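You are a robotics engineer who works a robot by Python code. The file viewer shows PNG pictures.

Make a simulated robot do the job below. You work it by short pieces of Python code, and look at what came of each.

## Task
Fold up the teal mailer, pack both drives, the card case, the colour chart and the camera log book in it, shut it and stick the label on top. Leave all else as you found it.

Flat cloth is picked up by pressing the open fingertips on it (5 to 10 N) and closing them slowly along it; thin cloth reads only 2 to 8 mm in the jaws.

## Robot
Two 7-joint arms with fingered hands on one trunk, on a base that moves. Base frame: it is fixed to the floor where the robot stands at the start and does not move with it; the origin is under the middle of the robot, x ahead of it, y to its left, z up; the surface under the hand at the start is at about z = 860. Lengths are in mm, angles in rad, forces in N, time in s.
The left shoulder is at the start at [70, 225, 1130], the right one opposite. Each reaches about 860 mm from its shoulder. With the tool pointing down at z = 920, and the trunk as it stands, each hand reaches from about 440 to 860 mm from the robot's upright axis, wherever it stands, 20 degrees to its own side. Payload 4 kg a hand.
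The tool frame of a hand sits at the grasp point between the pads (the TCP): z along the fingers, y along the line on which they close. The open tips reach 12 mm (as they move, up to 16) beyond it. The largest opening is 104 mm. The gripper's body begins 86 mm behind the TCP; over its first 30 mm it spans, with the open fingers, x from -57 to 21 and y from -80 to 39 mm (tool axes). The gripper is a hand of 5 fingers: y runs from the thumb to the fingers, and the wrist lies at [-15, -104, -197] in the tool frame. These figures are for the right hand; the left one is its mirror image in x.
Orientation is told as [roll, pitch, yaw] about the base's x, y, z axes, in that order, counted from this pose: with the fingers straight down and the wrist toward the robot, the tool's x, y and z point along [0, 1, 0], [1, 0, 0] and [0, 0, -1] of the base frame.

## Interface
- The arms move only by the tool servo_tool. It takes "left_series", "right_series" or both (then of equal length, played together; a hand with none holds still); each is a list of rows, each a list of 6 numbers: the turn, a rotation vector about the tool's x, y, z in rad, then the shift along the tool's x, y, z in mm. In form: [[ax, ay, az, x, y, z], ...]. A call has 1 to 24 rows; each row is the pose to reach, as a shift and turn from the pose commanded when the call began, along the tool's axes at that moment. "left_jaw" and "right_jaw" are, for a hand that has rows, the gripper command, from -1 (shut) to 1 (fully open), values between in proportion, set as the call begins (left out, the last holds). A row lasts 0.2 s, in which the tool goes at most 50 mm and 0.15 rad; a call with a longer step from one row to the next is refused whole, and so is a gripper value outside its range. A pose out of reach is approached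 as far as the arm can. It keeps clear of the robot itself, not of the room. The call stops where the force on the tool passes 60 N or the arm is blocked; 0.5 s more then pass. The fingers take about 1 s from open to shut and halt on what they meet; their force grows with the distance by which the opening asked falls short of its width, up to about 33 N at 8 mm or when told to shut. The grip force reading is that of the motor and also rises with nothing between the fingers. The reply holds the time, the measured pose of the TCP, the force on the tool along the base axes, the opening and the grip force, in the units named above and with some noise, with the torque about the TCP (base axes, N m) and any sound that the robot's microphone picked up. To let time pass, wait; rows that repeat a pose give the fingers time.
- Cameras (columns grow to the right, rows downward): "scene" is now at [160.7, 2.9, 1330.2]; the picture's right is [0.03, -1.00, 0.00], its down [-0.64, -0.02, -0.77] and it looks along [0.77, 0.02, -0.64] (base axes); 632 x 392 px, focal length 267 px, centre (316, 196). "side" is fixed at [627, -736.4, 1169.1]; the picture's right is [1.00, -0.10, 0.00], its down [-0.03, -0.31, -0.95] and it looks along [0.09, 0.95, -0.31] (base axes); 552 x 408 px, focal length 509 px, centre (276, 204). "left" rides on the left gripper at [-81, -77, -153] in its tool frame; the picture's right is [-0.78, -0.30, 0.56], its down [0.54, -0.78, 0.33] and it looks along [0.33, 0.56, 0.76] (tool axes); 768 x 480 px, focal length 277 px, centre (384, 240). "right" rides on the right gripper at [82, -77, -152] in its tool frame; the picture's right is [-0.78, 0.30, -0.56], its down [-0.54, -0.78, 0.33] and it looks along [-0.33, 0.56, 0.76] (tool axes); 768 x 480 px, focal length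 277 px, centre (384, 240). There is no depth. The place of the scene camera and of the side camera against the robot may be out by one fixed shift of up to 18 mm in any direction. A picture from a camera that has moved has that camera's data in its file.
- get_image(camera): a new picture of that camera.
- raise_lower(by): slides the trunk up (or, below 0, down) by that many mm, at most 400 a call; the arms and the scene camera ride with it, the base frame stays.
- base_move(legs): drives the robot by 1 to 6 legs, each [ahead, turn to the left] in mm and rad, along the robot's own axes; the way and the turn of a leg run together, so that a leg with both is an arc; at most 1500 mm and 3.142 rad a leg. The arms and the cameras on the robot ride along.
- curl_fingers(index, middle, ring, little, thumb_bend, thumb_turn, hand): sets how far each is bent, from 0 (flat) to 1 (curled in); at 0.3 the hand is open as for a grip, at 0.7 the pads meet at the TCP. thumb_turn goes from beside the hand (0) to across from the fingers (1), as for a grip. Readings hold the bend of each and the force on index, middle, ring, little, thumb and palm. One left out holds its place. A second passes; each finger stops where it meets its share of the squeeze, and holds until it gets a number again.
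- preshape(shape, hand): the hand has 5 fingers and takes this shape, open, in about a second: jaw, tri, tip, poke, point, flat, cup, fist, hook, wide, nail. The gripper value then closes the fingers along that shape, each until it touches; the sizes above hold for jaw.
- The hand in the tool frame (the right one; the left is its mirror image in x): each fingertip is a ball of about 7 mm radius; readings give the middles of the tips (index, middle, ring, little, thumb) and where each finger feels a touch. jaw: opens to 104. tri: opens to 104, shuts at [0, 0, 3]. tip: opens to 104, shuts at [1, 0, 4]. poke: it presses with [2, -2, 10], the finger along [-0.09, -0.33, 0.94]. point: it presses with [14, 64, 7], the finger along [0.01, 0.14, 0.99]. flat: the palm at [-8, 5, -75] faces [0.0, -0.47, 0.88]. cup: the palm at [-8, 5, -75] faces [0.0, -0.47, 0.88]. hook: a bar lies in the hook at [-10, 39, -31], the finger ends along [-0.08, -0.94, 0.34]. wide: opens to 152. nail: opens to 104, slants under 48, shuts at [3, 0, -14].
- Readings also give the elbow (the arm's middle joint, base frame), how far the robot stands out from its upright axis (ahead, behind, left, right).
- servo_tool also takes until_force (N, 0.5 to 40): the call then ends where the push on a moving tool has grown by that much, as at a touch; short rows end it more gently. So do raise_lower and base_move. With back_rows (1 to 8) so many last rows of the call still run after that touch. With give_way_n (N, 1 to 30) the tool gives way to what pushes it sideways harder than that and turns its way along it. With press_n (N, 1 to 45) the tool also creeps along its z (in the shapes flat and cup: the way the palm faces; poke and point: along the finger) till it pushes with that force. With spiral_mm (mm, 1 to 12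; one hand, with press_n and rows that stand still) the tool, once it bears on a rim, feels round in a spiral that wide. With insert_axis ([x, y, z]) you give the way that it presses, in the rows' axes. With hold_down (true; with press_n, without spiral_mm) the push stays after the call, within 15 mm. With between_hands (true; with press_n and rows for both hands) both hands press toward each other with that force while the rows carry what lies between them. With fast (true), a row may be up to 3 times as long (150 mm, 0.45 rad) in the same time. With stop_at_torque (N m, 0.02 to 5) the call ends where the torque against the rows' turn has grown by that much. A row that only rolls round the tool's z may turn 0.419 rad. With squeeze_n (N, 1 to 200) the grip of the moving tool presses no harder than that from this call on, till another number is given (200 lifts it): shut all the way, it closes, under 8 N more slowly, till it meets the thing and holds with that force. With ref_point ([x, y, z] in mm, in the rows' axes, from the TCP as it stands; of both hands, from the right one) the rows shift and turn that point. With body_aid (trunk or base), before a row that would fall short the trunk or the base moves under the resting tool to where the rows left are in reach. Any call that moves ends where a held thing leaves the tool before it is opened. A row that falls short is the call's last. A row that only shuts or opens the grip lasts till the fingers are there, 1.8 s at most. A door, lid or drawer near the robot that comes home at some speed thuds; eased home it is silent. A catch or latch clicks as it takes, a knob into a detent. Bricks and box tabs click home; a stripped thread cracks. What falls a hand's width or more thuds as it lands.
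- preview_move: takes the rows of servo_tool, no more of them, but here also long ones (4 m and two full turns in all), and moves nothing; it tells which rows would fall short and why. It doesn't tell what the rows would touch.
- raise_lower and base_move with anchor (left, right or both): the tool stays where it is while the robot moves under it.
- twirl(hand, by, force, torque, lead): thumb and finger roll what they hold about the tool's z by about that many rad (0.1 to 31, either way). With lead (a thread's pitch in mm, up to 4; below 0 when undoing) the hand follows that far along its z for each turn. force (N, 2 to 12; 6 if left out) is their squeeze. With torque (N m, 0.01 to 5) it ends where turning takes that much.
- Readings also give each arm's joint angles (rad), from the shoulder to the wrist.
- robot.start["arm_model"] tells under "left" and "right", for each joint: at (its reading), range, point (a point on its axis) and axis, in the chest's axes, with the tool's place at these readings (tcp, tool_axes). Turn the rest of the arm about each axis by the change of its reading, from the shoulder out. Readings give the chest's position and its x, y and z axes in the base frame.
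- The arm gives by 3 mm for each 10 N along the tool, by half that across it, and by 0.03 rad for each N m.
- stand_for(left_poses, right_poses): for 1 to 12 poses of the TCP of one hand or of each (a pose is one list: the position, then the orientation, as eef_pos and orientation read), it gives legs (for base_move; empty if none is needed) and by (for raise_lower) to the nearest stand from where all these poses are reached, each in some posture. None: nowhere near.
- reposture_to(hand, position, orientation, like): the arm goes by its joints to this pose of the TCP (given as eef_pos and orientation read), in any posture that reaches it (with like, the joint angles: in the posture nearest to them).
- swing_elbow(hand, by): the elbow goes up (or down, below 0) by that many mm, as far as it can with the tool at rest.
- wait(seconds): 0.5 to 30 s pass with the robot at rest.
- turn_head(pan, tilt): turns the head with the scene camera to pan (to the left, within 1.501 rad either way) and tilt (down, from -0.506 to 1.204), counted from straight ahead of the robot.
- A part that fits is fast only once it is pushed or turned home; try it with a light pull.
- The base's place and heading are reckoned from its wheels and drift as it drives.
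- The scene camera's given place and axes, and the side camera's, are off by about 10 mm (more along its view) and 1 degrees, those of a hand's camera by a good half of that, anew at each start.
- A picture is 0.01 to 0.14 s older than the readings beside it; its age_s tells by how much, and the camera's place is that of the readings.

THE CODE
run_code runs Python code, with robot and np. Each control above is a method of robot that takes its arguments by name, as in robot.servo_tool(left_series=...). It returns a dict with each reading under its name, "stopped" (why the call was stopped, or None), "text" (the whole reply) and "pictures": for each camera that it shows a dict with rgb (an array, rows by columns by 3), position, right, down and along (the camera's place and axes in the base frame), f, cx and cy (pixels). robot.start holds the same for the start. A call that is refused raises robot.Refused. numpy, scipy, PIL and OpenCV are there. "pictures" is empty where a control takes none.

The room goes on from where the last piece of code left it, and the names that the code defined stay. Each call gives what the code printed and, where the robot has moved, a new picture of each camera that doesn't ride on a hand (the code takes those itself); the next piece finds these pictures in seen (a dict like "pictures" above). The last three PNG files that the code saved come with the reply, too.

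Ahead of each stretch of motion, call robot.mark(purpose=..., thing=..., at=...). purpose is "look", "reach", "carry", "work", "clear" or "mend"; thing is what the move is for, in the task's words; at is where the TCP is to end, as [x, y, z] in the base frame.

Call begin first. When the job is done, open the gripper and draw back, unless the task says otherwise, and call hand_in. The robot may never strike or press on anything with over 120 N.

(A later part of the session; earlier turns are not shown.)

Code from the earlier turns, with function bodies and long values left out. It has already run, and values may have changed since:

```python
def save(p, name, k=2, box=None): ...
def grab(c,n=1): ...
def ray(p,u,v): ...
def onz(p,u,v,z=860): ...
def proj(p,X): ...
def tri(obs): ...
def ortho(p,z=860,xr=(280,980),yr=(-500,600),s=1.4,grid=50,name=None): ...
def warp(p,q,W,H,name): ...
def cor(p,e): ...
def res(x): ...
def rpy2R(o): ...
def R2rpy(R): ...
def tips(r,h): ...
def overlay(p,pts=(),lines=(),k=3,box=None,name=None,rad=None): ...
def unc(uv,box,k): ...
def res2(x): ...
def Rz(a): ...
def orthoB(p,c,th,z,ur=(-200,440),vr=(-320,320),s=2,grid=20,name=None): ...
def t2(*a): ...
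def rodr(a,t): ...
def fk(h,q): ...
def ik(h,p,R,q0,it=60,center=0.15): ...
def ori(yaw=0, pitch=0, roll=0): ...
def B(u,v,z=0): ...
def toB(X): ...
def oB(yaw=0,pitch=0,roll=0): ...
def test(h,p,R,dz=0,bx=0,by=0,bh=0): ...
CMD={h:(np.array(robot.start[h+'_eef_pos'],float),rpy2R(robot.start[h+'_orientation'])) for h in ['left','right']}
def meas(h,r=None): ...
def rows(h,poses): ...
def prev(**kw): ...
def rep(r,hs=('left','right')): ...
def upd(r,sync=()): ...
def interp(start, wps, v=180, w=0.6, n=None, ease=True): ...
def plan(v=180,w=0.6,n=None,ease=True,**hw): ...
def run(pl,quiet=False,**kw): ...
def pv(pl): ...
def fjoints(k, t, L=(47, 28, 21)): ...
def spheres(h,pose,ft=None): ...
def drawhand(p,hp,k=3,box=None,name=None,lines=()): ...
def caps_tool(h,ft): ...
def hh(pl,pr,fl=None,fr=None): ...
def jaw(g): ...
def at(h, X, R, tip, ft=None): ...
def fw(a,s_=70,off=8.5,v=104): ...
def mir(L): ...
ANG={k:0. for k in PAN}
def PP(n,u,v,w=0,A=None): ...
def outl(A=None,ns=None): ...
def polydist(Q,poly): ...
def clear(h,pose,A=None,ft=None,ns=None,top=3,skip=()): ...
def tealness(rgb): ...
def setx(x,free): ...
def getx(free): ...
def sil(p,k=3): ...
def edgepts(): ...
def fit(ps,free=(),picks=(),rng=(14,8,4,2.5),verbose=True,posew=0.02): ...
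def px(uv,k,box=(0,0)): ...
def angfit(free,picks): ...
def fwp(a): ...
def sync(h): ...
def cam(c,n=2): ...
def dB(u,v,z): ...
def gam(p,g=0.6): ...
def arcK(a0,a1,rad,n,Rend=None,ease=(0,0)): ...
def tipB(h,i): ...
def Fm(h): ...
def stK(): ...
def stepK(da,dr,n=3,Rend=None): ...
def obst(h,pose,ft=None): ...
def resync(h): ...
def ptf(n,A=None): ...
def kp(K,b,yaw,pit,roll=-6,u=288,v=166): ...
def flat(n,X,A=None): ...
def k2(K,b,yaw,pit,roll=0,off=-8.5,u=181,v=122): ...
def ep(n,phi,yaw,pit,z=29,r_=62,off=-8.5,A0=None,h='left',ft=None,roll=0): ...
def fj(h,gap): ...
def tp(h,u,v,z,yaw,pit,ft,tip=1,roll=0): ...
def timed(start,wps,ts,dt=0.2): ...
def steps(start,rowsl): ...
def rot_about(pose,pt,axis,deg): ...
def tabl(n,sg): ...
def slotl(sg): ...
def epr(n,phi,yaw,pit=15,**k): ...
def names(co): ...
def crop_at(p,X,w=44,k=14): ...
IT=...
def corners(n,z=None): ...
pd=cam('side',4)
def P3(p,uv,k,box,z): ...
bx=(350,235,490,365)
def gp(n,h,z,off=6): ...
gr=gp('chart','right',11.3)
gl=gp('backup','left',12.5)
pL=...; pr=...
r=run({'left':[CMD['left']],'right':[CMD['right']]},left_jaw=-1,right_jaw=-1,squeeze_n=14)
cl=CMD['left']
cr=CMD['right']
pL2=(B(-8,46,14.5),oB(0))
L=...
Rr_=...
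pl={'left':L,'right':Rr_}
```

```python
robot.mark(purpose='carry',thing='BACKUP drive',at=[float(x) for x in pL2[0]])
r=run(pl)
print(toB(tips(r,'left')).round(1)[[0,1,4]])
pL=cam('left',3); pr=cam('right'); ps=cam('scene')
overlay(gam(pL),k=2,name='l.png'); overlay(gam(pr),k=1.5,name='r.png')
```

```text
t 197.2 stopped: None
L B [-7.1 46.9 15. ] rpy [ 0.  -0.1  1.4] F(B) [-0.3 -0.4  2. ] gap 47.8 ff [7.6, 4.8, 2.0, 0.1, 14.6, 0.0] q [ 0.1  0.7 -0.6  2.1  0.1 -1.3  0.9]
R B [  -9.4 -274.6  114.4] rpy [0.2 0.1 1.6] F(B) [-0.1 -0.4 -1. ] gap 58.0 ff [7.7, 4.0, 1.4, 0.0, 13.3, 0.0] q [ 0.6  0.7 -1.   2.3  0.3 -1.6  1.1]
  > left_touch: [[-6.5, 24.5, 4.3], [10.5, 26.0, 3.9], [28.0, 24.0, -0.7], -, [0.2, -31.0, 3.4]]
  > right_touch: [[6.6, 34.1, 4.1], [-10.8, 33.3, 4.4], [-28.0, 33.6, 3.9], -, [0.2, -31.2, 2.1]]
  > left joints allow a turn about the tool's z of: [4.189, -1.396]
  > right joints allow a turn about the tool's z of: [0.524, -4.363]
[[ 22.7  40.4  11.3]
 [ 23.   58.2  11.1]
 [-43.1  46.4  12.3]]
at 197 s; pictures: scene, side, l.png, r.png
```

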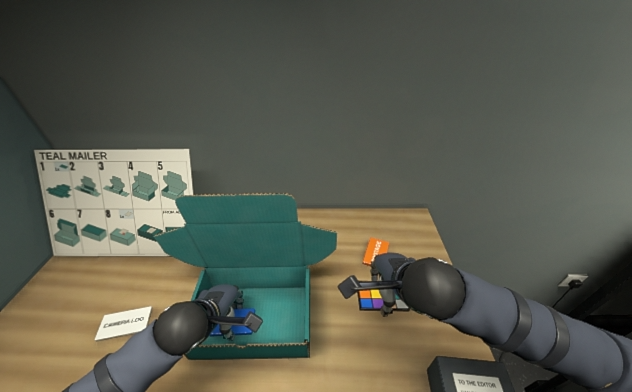

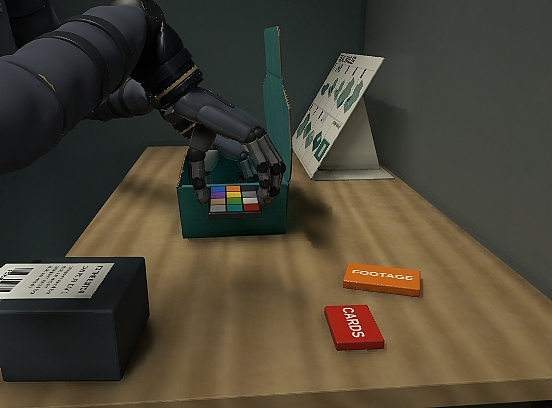

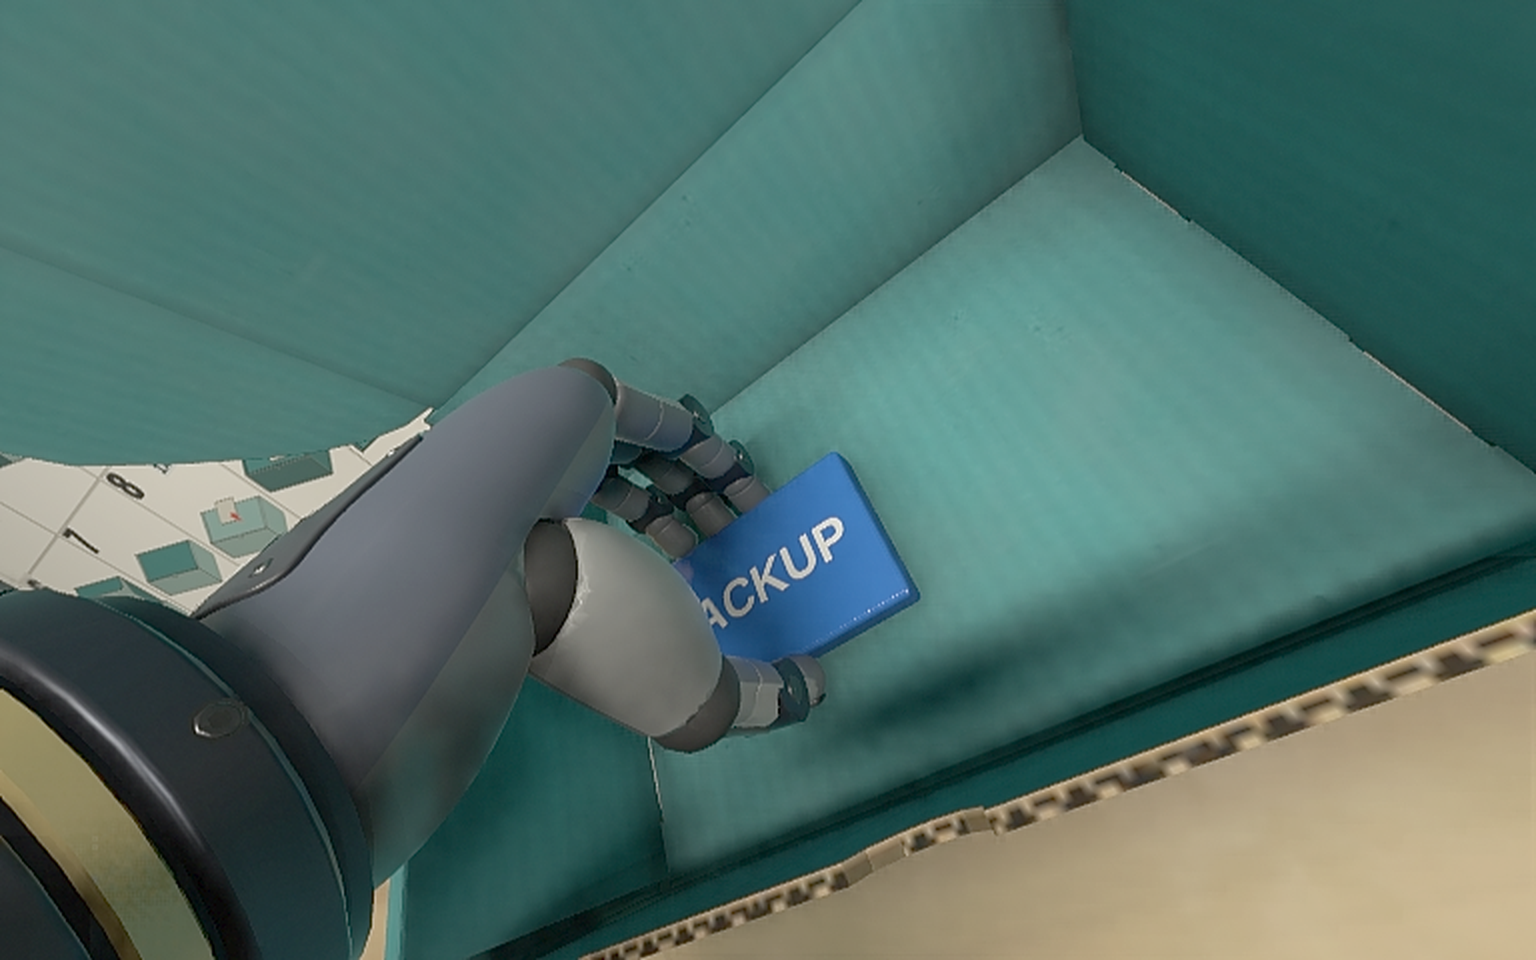

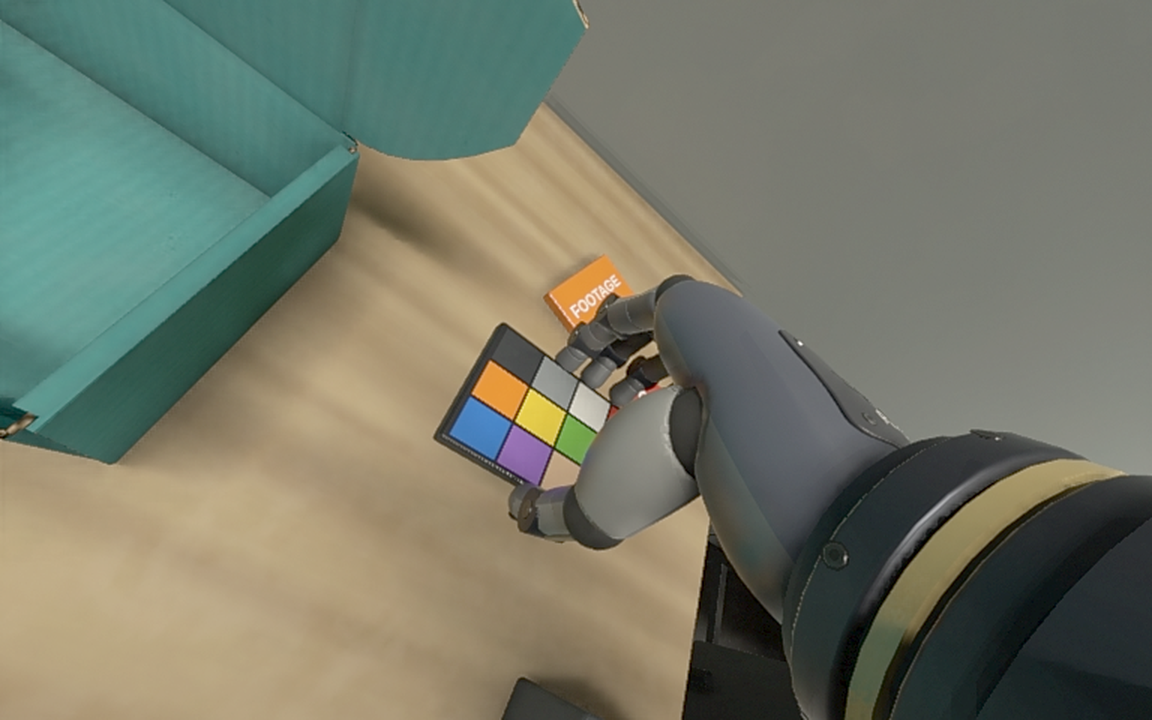

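```python
cl=CMD['left']; cr=CMD['right']
gl=gp('log','left',11.0)
L=timed(cl,[(cl[0]+[0,0,1],cl[1]),(B(-8,52,100),oB(0)),(B(-12,150,118),oB(3)),(gl[0]+[0,-10,85],gl[1]),(gl[0]+[0,0,35],gl[1]),(gl[0]+[0,0,35],gl[1])],[.4,1.2,1.8,2.7,3.3,4.0])
pR2=(B(-9,-48,14.8),oB(0))
Rr_=timed(cr,[cr,(B(-9,-66,114),oB(0)),(B(-9,-48,70),oB(0)),pR2],[1.0,2.5,3.0,4.0])
print(steps(cl,L),steps(cr,Rr_))
fL=fj('left',74)
print([clear('left',q,None,fL,top=1)[0] for q in L[1:12:2]],[clear('right',q,top=1)[0] for q in Rr_[8::2]],min(hh(a_,b_,fL) for a_,b_ in zip(L,Rr_)))
pl={'left':L,'right':Rr_}
if pv(pl):
    robot.mark(purpose='carry',thing='colour chart (the left hand lets go of the drive and goes for the log book)',at=[float(x) for x in pR2[0]])
    r=run(pl,left_jaw=jaw(74))
    pL=cam('left',3); pr=cam('right',3); ps=cam('scene'); ln=[corners(n) for n in ('log','footage','cards')]
    overlay(gam(pL),lines=ln,k=4,box=(290,180,560,420),name='l.png'); overlay(gam(pr),k=2,name='r.png')
```

```text
(np.float64(40.1), np.float64(0.04)) (np.float64(38.3), np.float64(0.0))
[(-1, 'base', 'md3'), (19, 'F', 'th2'), (25, 'F', 'th3'), (16, 'IL', 'md3'), (28, 'WL', 'ix1'), (68, 'WL', 'ix1')] [(26, 'WR', 'ix1'), (21, 'IR', 'md3'), (26, 'lid', 'rg1'), (21, 'F', 'th2'), (18, 'F', 'th2'), (4, 'base', 'ix3')] (103, 'cam', 'cam')
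every row is in reach
t 202.4 stopped: None
L B [ -4.4 297.4  46.1] rpy [-0.2  0.1 11.9] F(B) [0.  0.2 0. ] gap 75.1 ff [0.0, 0.1, 0.0, 0.1, 0.0, 0.1] q [-0.4  1.1  0.1  2.   0.6 -0.9  0.7]
R B [ -8.4 -49.1  16.2] rpy [ 0.1 -0.1  1.6] F(B) [0.3 0.3 2.2] gap 58.1 ff [7.9, 4.5, 4.6, 0.1, 13.1, 0.0] q [ 0.7  0.  -1.4  1.6  0.  -1.6  1.3]
  > right_touch: [[6.3, 34.0, 4.1], [-9.9, 33.5, 3.5], [-26.5, 32.9, 3.4], -, [0.4, -29.6, 2.9]]
  > left joints allow a turn about the tool's z of: [0.524, -1.396]
  > right joints allow a turn about the tool's z of: [0.524, -3.142]
at 202 s; pictures: scene, side, l.png, r.png
```

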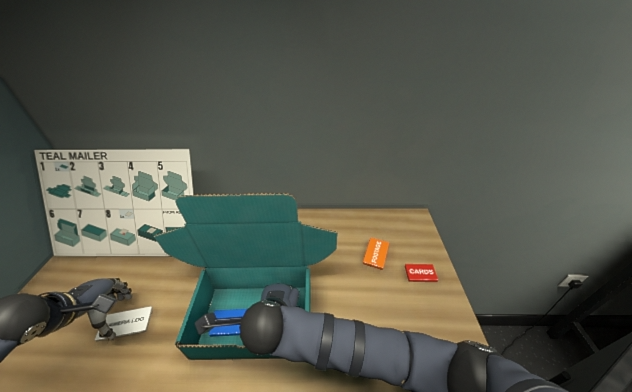

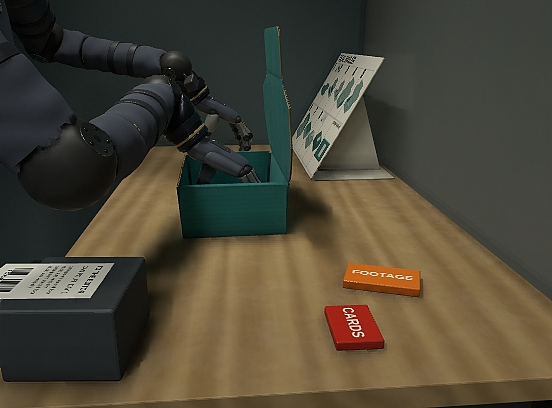

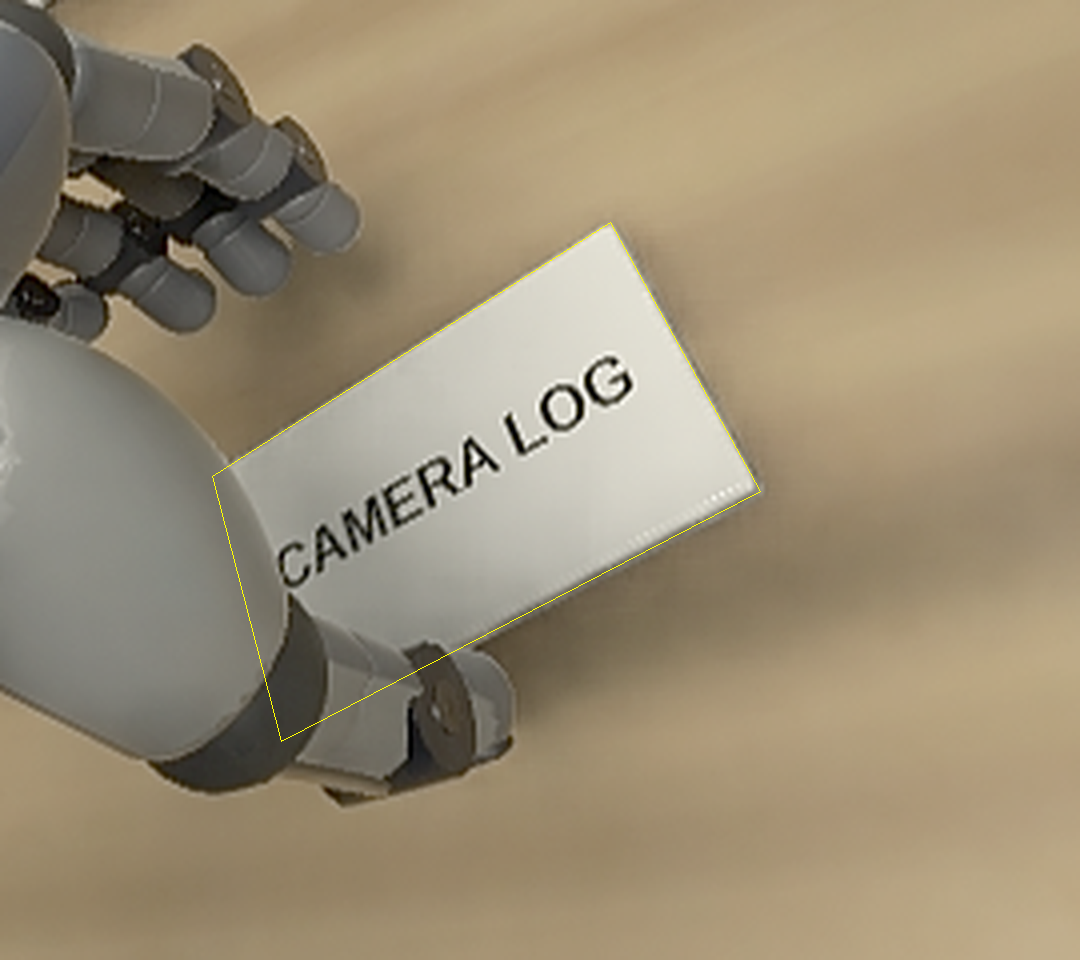

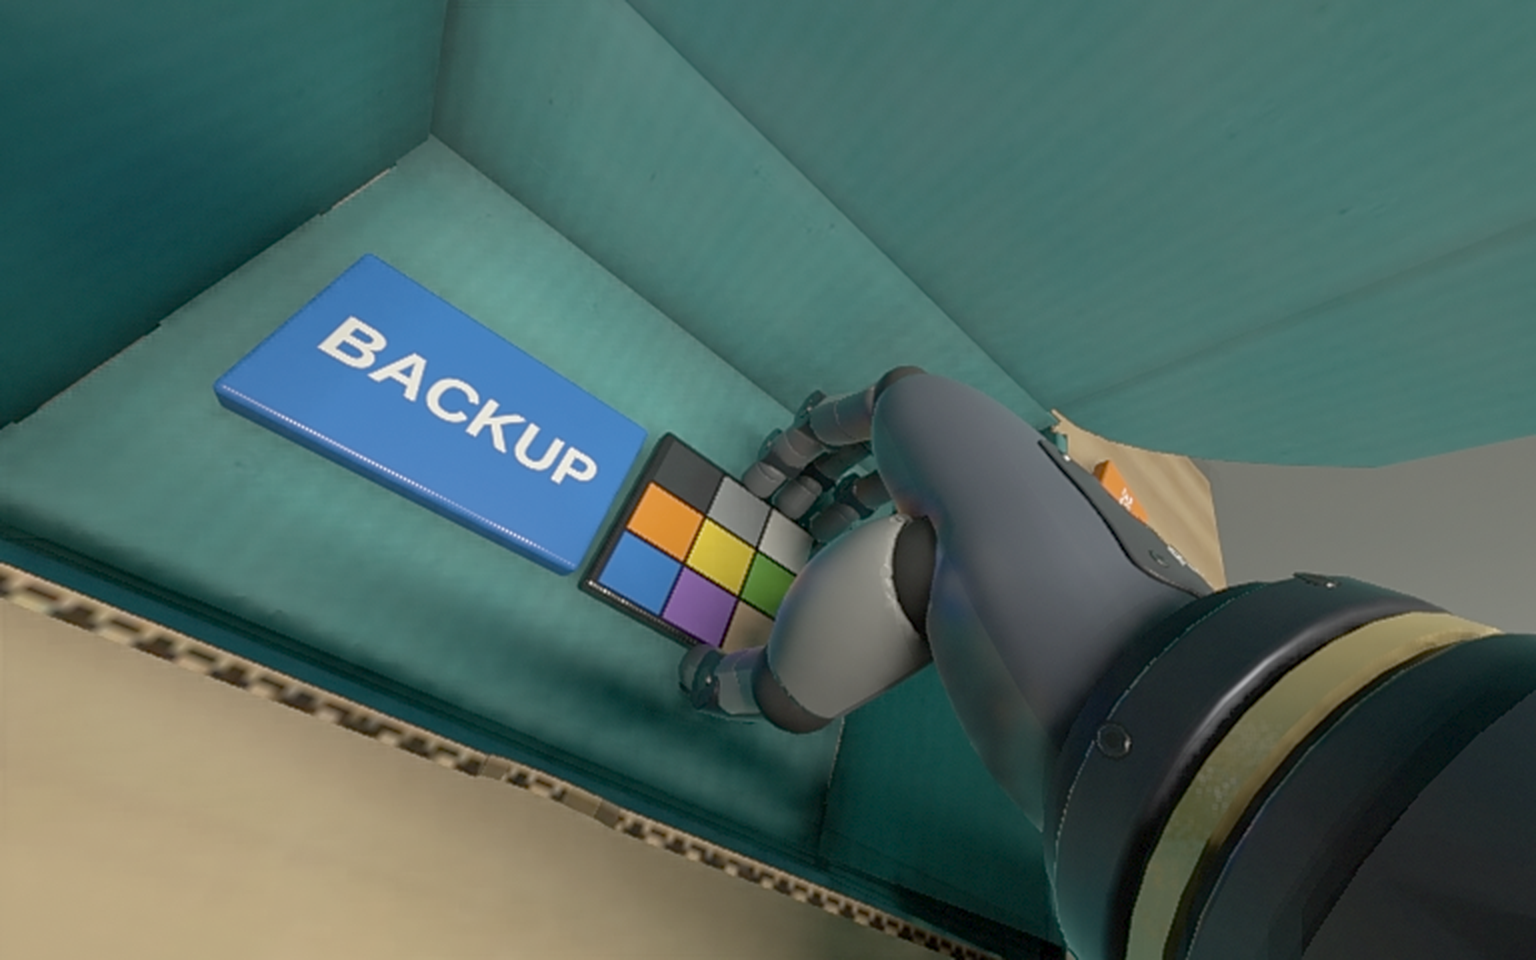

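```python
cl=CMD['left']; cr=CMD['right']
gl=gp('log','left',10.4); gl=(gl[0]+gl[1][:,1]*1.5,gl[1]); gr=gp('footage','right',12.3)
L=timed(cl,[cl,gl],[2.8,4.0])
Rr_=timed(cr,[(cr[0]+[0,0,1],cr[1]),(B(-9,-54,100),oB(0)),(B(-10,-150,118),oB(8)),(np.array([700,-135,960.]),ori(38)),(gr[0]+[0,0,36],gr[1])],[.4,1.2,1.8,2.8,4.0])
print(steps(cl,L),steps(cr,Rr_))
fR=fj('right',76)
print([clear('right',q,None,fR,top=1)[0] for q in Rr_[1::2]])
pl={'left':L,'right':Rr_}
if pv(pl):
    robot.mark(purpose='reach',thing='FOOTAGE drive (right hand) and camera log book (left hand)',at=[float(x) for x in gr[0]])
    r=run(pl,right_jaw=jaw(76))
    print(tips(r,'left').round(1)[[0,1,4]])
    pL=cam('left',3); pr=cam('right',3); ps=cam('scene'); ln=[corners(n) for n in ('log','footage','cards')]
    overlay(gam(pL),lines=ln,k=3,box=(290,180,560,420),name='l.png'); overlay(gam(pr),lines=ln,k=2,name='r.png'); overlay(ps,lines=ln+outl(),k=3,box=(80,180,460,380),name='s.png')
```

```text
(np.float64(8.6), np.float64(0.0)) (np.float64(39.5), np.float64(0.122))
[(-1, 'base', 'md3'), (17, 'F', 'th2'), (23, 'F', 'th3'), (16, 'IR', 'md3'), (19, 'WR', 'rg1'), (25, 'WR', 'ix1'), (56, 'WR', 'ix1'), (67, 'table', 'md3'), (45, 'table', 'md3'), (34, 'table', 'md3')]
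every row is in reach
t 207.7 stopped: None
L B [ -2.9 297.8  12.3] rpy [-0.2 -0.2 11.9] F(B) [0.6 0.1 3.9] gap 75.0 ff [0.0, 2.6, 0.0, 0.1, 0.0, 0.0] q [-0.3  1.  -0.   1.9  0.6 -0.8  0.7]
R B [ 176.3 -311.6   48.5] rpy [ 0.2 -0.1 70.1] F(B) [0.7 0.3 0.2] gap 77.2 ff [0.0, 0.0, 0.0, 0.0, 0.1, 0.0] q [ 1.   0.5 -1.1  1.1  1.6 -1.1 -0.9]
  > left_touch: [-, [8.9, 43.6, 10.7], -, -, -]
  > left joints allow a turn about the tool's z of: [0.524, -3.84]
  > right joints allow a turn about the tool's z of: [3.142, -0.698]
[[667.5 454.2 868.7]
 [663.6 470.3 869.3]
 [577.9 441.4 868.9]]
at 208 s; pictures: scene, side, l.png, r.png, s.png
```

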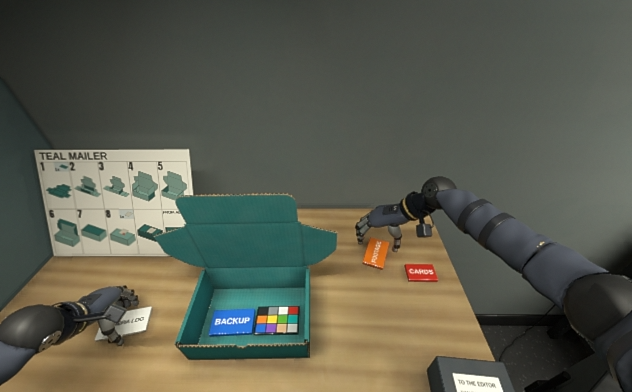

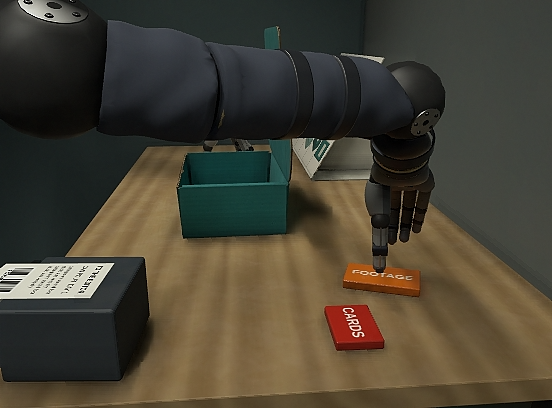

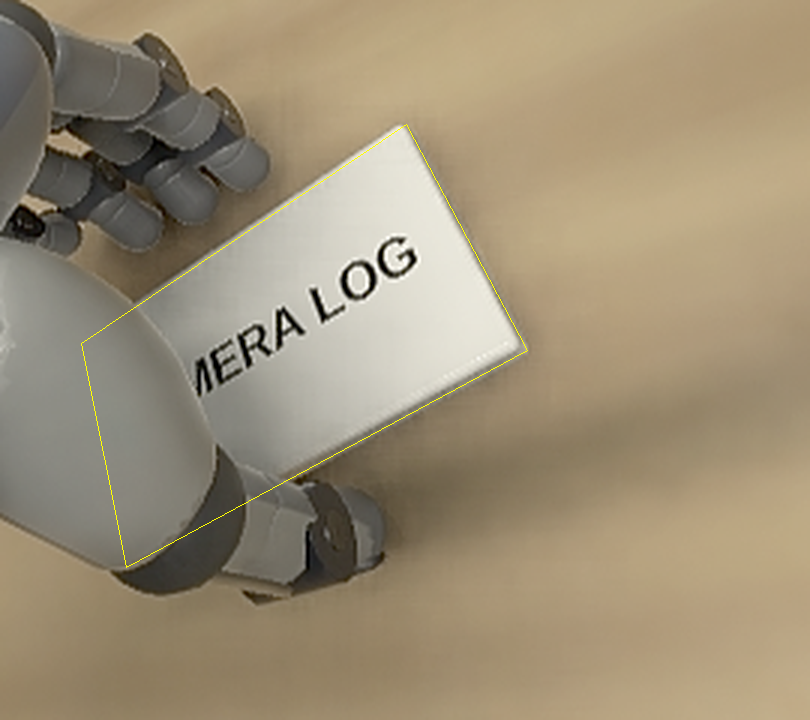

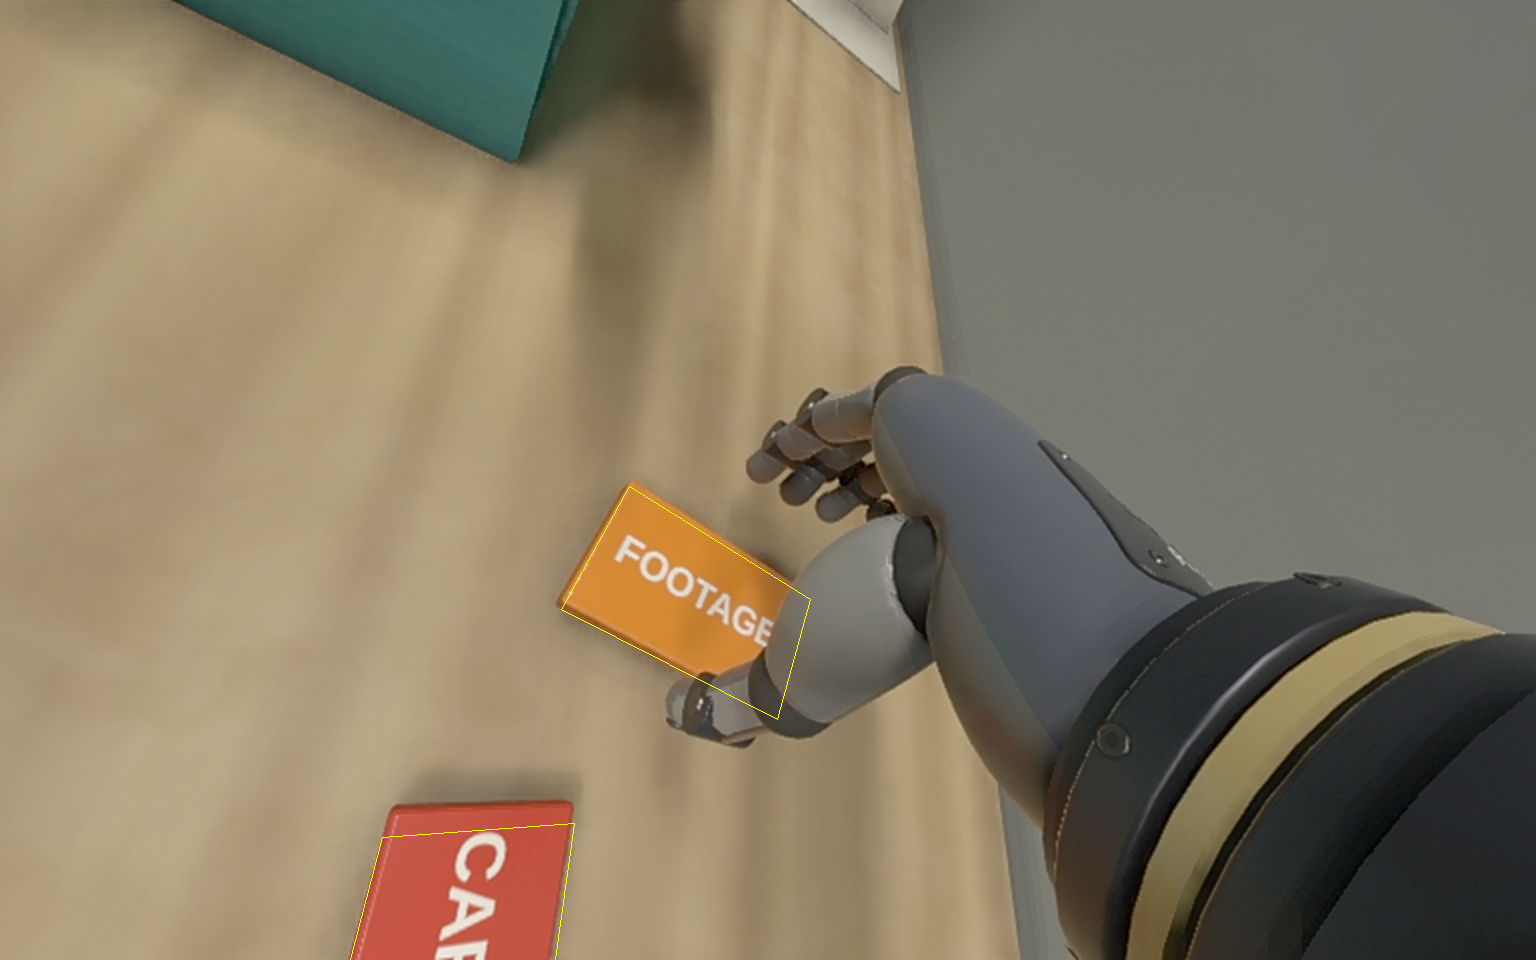

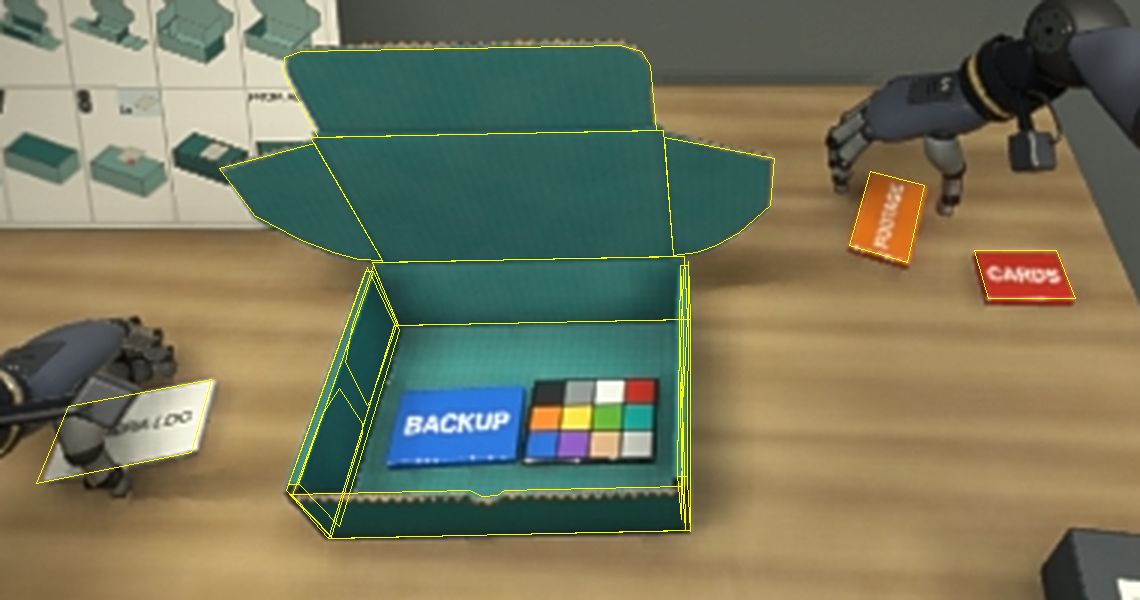

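```python
gr=gp('footage','right',12.3); gr=(gr[0]+gr[1][:,1]*1.5,gr[1])
Rr_=timed(CMD['right'],[gr,gr],[1.0,1.4]); L=[CMD['left']]*len(Rr_)
robot.mark(purpose='reach',thing='FOOTAGE drive (right hand) and camera log book (left hand)',at=[float(x) for x in gr[0]])
r=run({'left':L,'right':Rr_},left_jaw=-1,squeeze_n=14)
print(tips(r,'left').round(1)[[0,1,4]],r['left_fingertips'],tips(r,'right').round(1)[[0,1,4]])
pL=cam('left',3); pr=cam('right',3)
overlay(gam(pL),k=3,box=(290,180,560,420),name='l.png'); overlay(gam(pr),k=3,box=(210,180,480,420),name='r.png')
```

```text
t 209.6 stopped: None
L B [ -3.  297.9  12.7] rpy [-0.2 -0.2 11.9] F(B) [ 0.2 -0.   3. ] gap 50.6 ff [9.9, 4.8, 1.9, 0.1, 13.6, 0.0] q [-0.4  1.  -0.   1.9  0.6 -0.8  0.7]
R B [ 177.6 -309.5   11.7] rpy [ 0.2 -0.1 70. ] F(B) [0.8 1.1 1.4] gap 77.2 ff [0.0, 1.2, 0.0, 0.0, 0.0, 0.0] q [ 0.9  0.5 -1.   1.   1.6 -1.  -1. ]
  > left_mean force: [0.46, -0.15, 2.66]
  > left_touch: [[-6.9, 29.3, 5.6], [10.6, 27.4, 5.0], [26.7, 25.7, 3.3], -, [-0.7, -31.5, 2.5]]
  > right_mean force: [0.74, 0.03, 1.31]
  > right_touch: [-, [-9.1, 46.1, 12.4], -, -, -]
  > left joints allow a turn about the tool's z of: [0.524, -3.84]
  > right joints allow a turn about the tool's z of: [2.967, -0.524]
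[[655.3 450.9 868.9]
 [651.9 468.4 869.1]
 [588.  442.7 868.9]] [[-6.6, 31.6, 4.0], [11.2, 31.9, 3.7], [28.5, 31.1, 0.0], [43.0, 28.1, -12.2], [-0.8, -35.9, 3.7]] [[ 827.3 -107.9  867.5]
 [ 844.1 -112.7  867.5]
 [ 801.9 -195.2  868.9]]
at 210 s; pictures: scene, side, l.png, r.png
```

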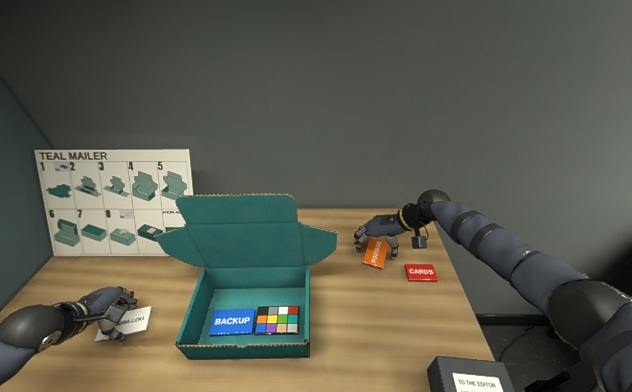

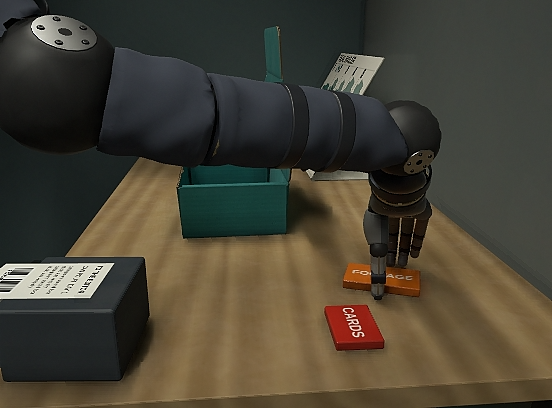

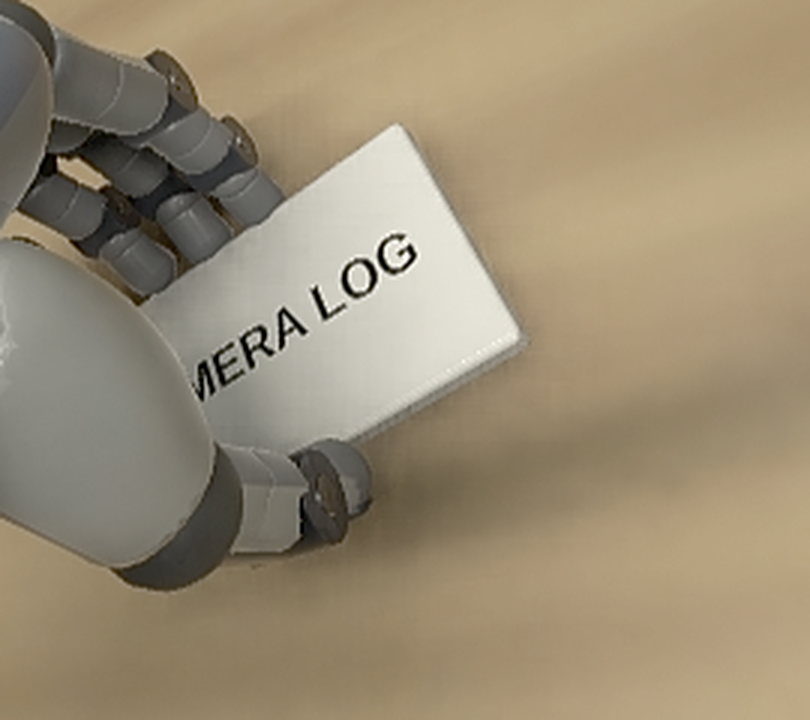

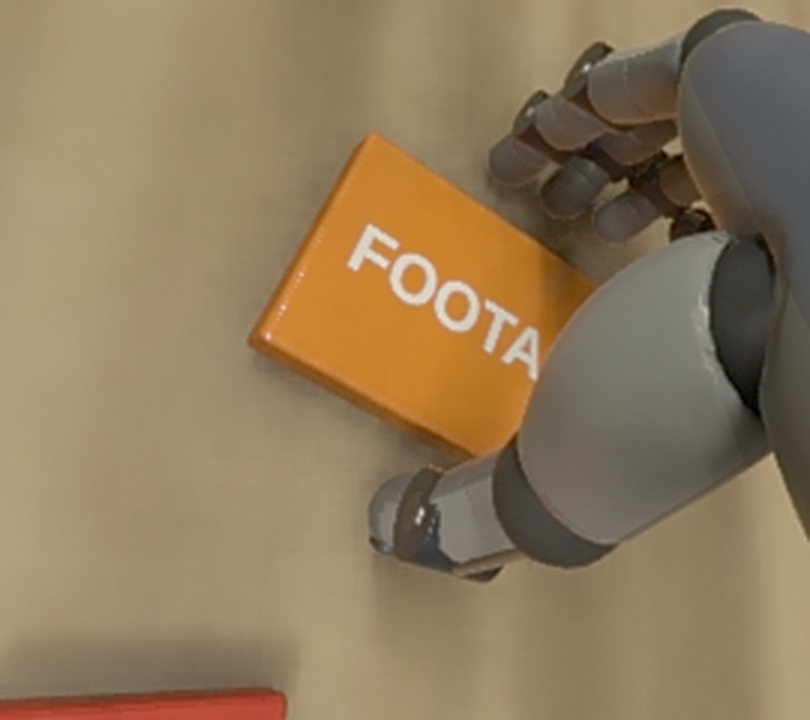

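```python
cl=CMD['left']; cr=CMD['right']
pL2=(B(-8,46.5,26.7),oB(0))
L=timed(cl,[(cl[0]+[0,0,12],cl[1]),(cl[0]+[0,-15,75],oB(8)),(B(-8,200,118),oB(3)),(B(-8,62,116),oB(0)),(B(-8,46.5,75),oB(0)),pL2,pL2],[.4,1.1,1.9,2.8,3.3,4.4,4.6])
Rr_=timed(cr,[cr,(cr[0]+[-4,0,30],ori(68)),(np.array([730,-150,950.]),ori(38)),(np.array([630,-120,976.]),oB(0))],[1.6,2.2,3.2,4.6])
print(steps(cl,L),steps(cr,Rr_))
fR=fj('right',53)
print([clear('left',q,top=1)[0] for q in L[5::2]],min(clear('right',q,None,fR,top=1)[0] for q in Rr_[11:]),min(hh(a_,b_,None,fR) for a_,b_ in zip(L,Rr_)))
pl={'left':L,'right':Rr_}
if pv(pl):
    robot.mark(purpose='carry',thing='camera log book',at=[float(x) for x in pL2[0]])
    r=run(pl,right_jaw=-1,squeeze_n=14)
    pL=cam('left',3); pr=cam('right',3)
    overlay(gam(pL),k=1.5,name='l.png'); overlay(gam(pr),k=1.5,name='r.png')
```

```text
(np.float64(37.7), np.float64(0.024)) (np.float64(23.0), np.float64(0.131))
[(80, 'table', 'ix3'), (48, 'WL', 'ix1'), (27, 'WL', 'ix1'), (21, 'PL', 'md3'), (26, 'lid', 'rg1'), (24, 'IL', 'lt3'), (21, 'F', 'th2'), (19, 'IL', 'lt1'), (13, 'base', 'ix3')] (37, 'table', 'md3') (136, 'cam', 'cam')
every row is in reach
t 215.2 stopped: None
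L B [-7.  45.6 32.1] rpy [ 0.2 -1.   1.4] F(B) [-1.2  1.  11.8] gap 46.5 ff [12.5, 9.1, 0.0, 0.0, 14.2, 0.1] q [ 0.1  0.7 -0.6  2.2  0.1 -1.3  0.9]
R B [  -7.9 -273.5  116.5] rpy [-0.1  0.   1.3] F(B) [ 0.1  0.9 -1.6] gap 49.1 ff [7.5, 4.1, 2.0, 0.1, 13.6, 0.1] q [ 0.7  0.7 -1.1  2.3  0.4 -1.6  1.2]
  > left_touch: [[-6.7, 29.4, 9.7], [8.7, 28.8, 9.8], -, -, [1.3, -28.4, 3.8]]
  > right_touch: [[6.2, 26.1, 4.4], [-10.8, 24.9, 3.6], [-27.0, 25.2, 1.0], -, [-0.9, -30.0, 3.1]]
  > left joints allow a turn about the tool's z of: [4.189, -1.396]
  > right joints allow a turn about the tool's z of: [0.524, -4.363]
at 215 s; pictures: scene, side, l.png, r.png
```

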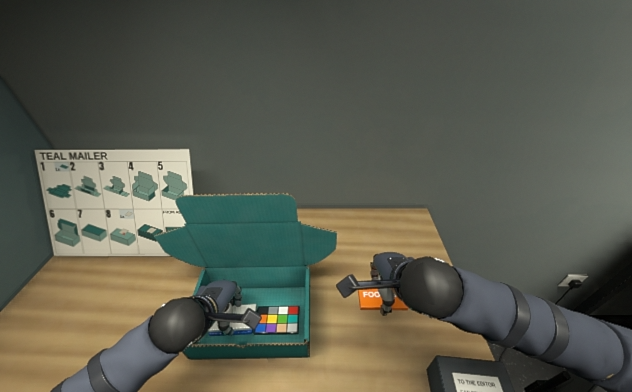

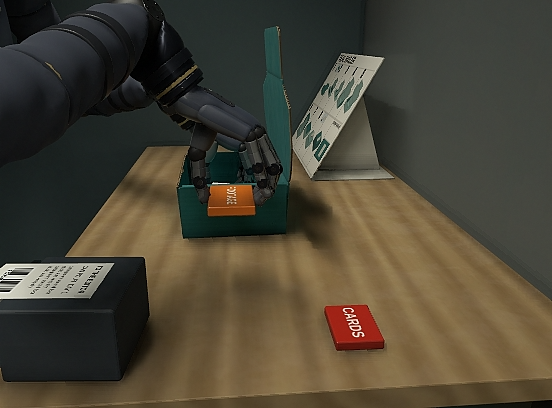

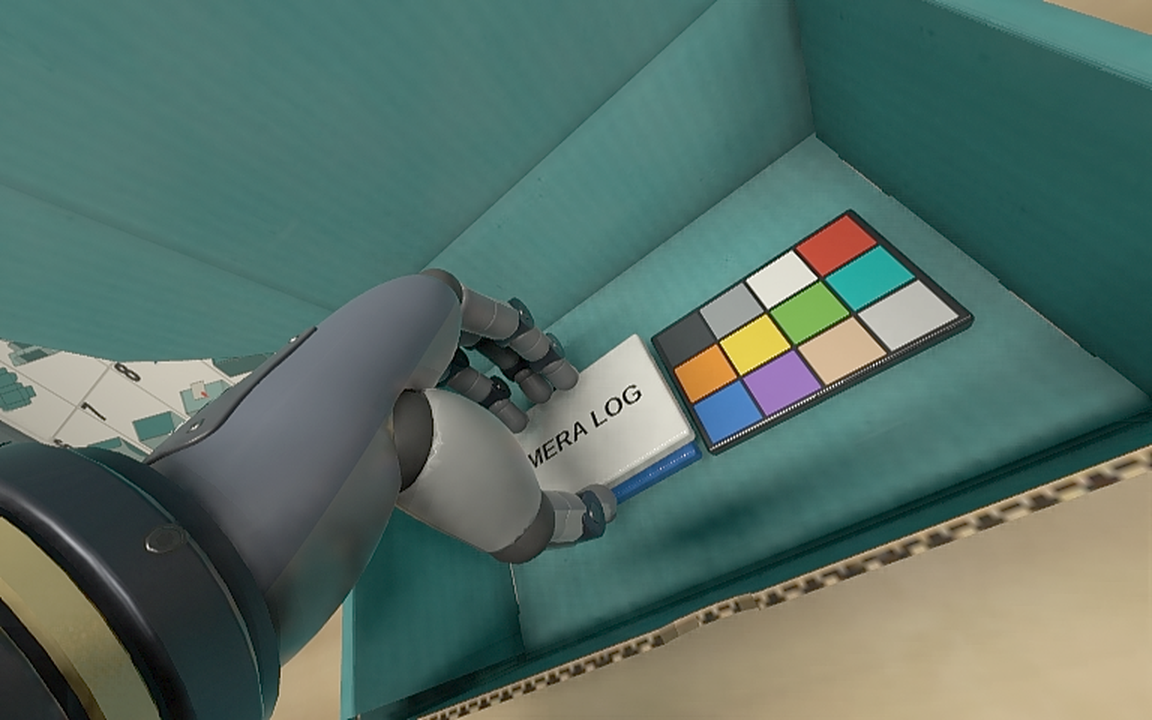

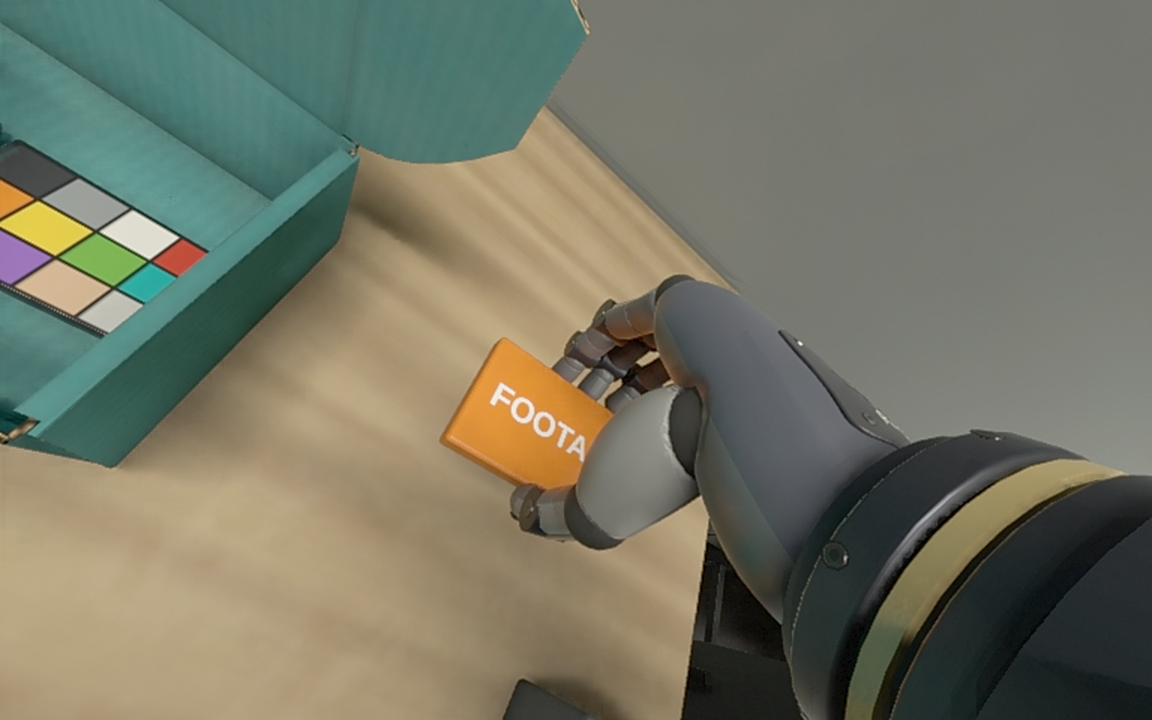

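```python
robot.mark(purpose='clear',thing='camera log book',at=[float(x) for x in CMD['left'][0]+[0,0,6]])
r=run({'left':timed(CMD['left'],[(CMD['left'][0]+[0,0,5.5],CMD['left'][1])],[.4])},quiet=True); print(Fm('left'),r['stopped'])
FO={'left':fj('left',104),'right':fj('right',104)}
def wp_(h,psi,yaw,pit,d=46,hh_=45,off=-8.5,A0=None,ft=None,tip=0):
    n='WL' if h=='left' else 'WR'; sg=1 if h=='left' else -1; A={**(A0 or ANG),n:psi}
    return at(h,PP(n,165+hh_,sg*(115+d),off,A),oB(-sg*yaw,pit),tip,FO[h] if ft is None else ft),A
for psi,yaw,pit in ((0,80,25),(30,78,25),(60,72,25),(90,62,25),(115,54,25),(140,45,25)):
    p,A=wp_('left',psi,yaw,pit); q,e,mg,pts=test('left',*p,dz=170,bx=188,by=0)
    p2,A2=wp_('right',psi,yaw,pit); q2,e2,mg2,_=test('right',*p2,dz=170,bx=188,by=0)
    print(psi,toB(p[0]).round(),round(mg,2),round(mg2,2),clear('left',p,A,FO['left'],top=3,skip=['ix3']),obst('left',p,FO['left'])[0],hh(p,(B(-9,-48,14),oB(0)),FO['left'],FO['right'])[0])
```

```text
[-0.7  -0.18  3.5 ] None
0 [ 88. 216. 107.] 0.42 1.0 [(-4, 'WL', 'ix1'), (42, 'lid', 'ix2'), (55, 'K', 'md3')] (77, 'log', 'th3') 193
30 [ 62. 214. 105.] 0.48 0.88 [(1, 'WL', 'ix2'), (39, 'lid', 'md3'), (47, 'PL', 'md3')] (63, 'log', 'th3') 173
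60 [ 36. 199. 103.] 0.62 0.71 [(3, 'WL', 'ix2'), (32, 'lid', 'md3'), (38, 'PL', 'md3')] (59, 'log', 'th3') 149
90 [ 17. 175. 102.] 0.84 0.55 [(3, 'WL', 'ix2'), (21, 'lid', 'rg3'), (31, 'PL', 'md3')] (61, 'log', 'th3') 126
115 [ 10. 151. 102.] 0.67 0.47 [(3, 'WL', 'md3'), (11, 'lid', 'rg3'), (32, 'IL', 'md3')] (74, 'log', 'th3') 110
140 [ 12. 128. 103.] 0.53 0.44 [(-3, 'WL', 'rg3'), (4, 'lid', 'rg3'), (31, 'SL', 'th3')] (93, 'log', 'th3') 98
at 216 s; pictures: scene, side
```

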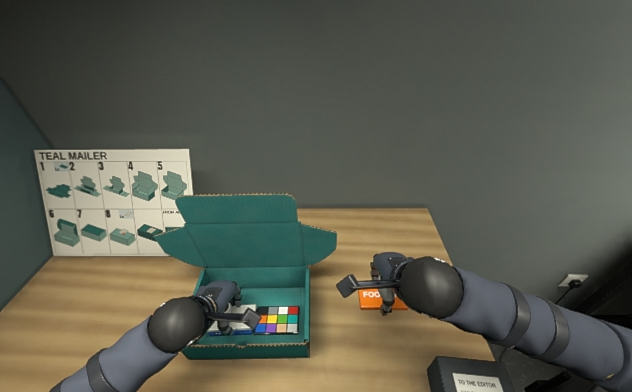

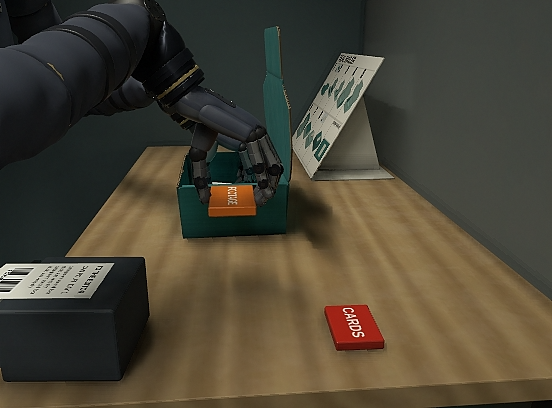

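```python
cl=CMD['left']; cr=CMD['right']
wL=wp_('left',0,92,32,d=100,hh_=48,off=-20)[0]; print(toB(wL[0]),obst('left',wL,FO['left']))
L=timed(cl,[(cl[0]+[0,0,4],cl[1]),(B(-8,52,102),oB(0)),(B(-16,150,120),oB(-14,3)),(B(-10,275,118),oB(-50,16)),(B(50,295,112),oB(-75,26)),wL],[.4,1.1,1.8,3.0,3.9,4.8])
pR2=(B(-6,-49,23.8),oB(0))
Rr_=timed(cr,[cr,(B(-7,-66,116),oB(0)),(B(-6,-49,75),oB(0)),pR2,pR2],[1.2,2.8,3.3,4.5,4.8])
print(steps(cl,L),steps(cr,Rr_))
fL=fj('left',80)
print([clear('left',q,None,fL,top=1)[0] for q in L[1::2]],min(clear('right',q,top=1)[0] for q in Rr_[:20]),min(hh(a_,b_,fL) for a_,b_ in zip(L,Rr_)))
pl={'left':L,'right':Rr_}
if pv(pl) and steps(cl,L)[1]<.148 and min(clear('left',q,None,fL,top=1)[0][0] for q in L[1:])>8:
    robot.mark(purpose='carry',thing='FOOTAGE drive',at=[float(x) for x in pR2[0]])
    r=run(pl,left_jaw=jaw(80))
    pL=cam('left',3); pr=cam('right',3)
    overlay(gam(pL),lines=outl(),k=1.5,name='l.png'); overlay(gam(pr),k=1.5,name='r.png')
```

```text
[110.14 266.38 104.81] [(92, 'card', 'th3'), (92, 'log', 'th3')]
(np.float64(36.2), np.float64(0.12)) (np.float64(36.3), np.float64(0.0))
[(16, 'F', 'th2'), (18, 'F', 'th2'), (25, 'F', 'th3'), (19, 'PL', 'th3'), (27, 'WL', 'rg2'), (40, 'WL', 'rg2'), (61, 'WL', 'ix2'), (69, 'WL', 'rg2'), (65, 'WL', 'md2'), (57, 'WL', 'ix2'), (41, 'WL', 'ix2'), (36, 'WL', 'ix2')] (18, 'IR', 'lt1') (117, 'cam', 'cam')
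left hand would fall short: row 22, 23, 24 (row 22: the arm is stretched; short by 3.0 mm and 0.017 rad; the last pose is in reach with the trunk moved by -100.0 mm; with body_aid the robot looks for a place from which the rows are in reach)
at 216 s; pictures: scene, side
```

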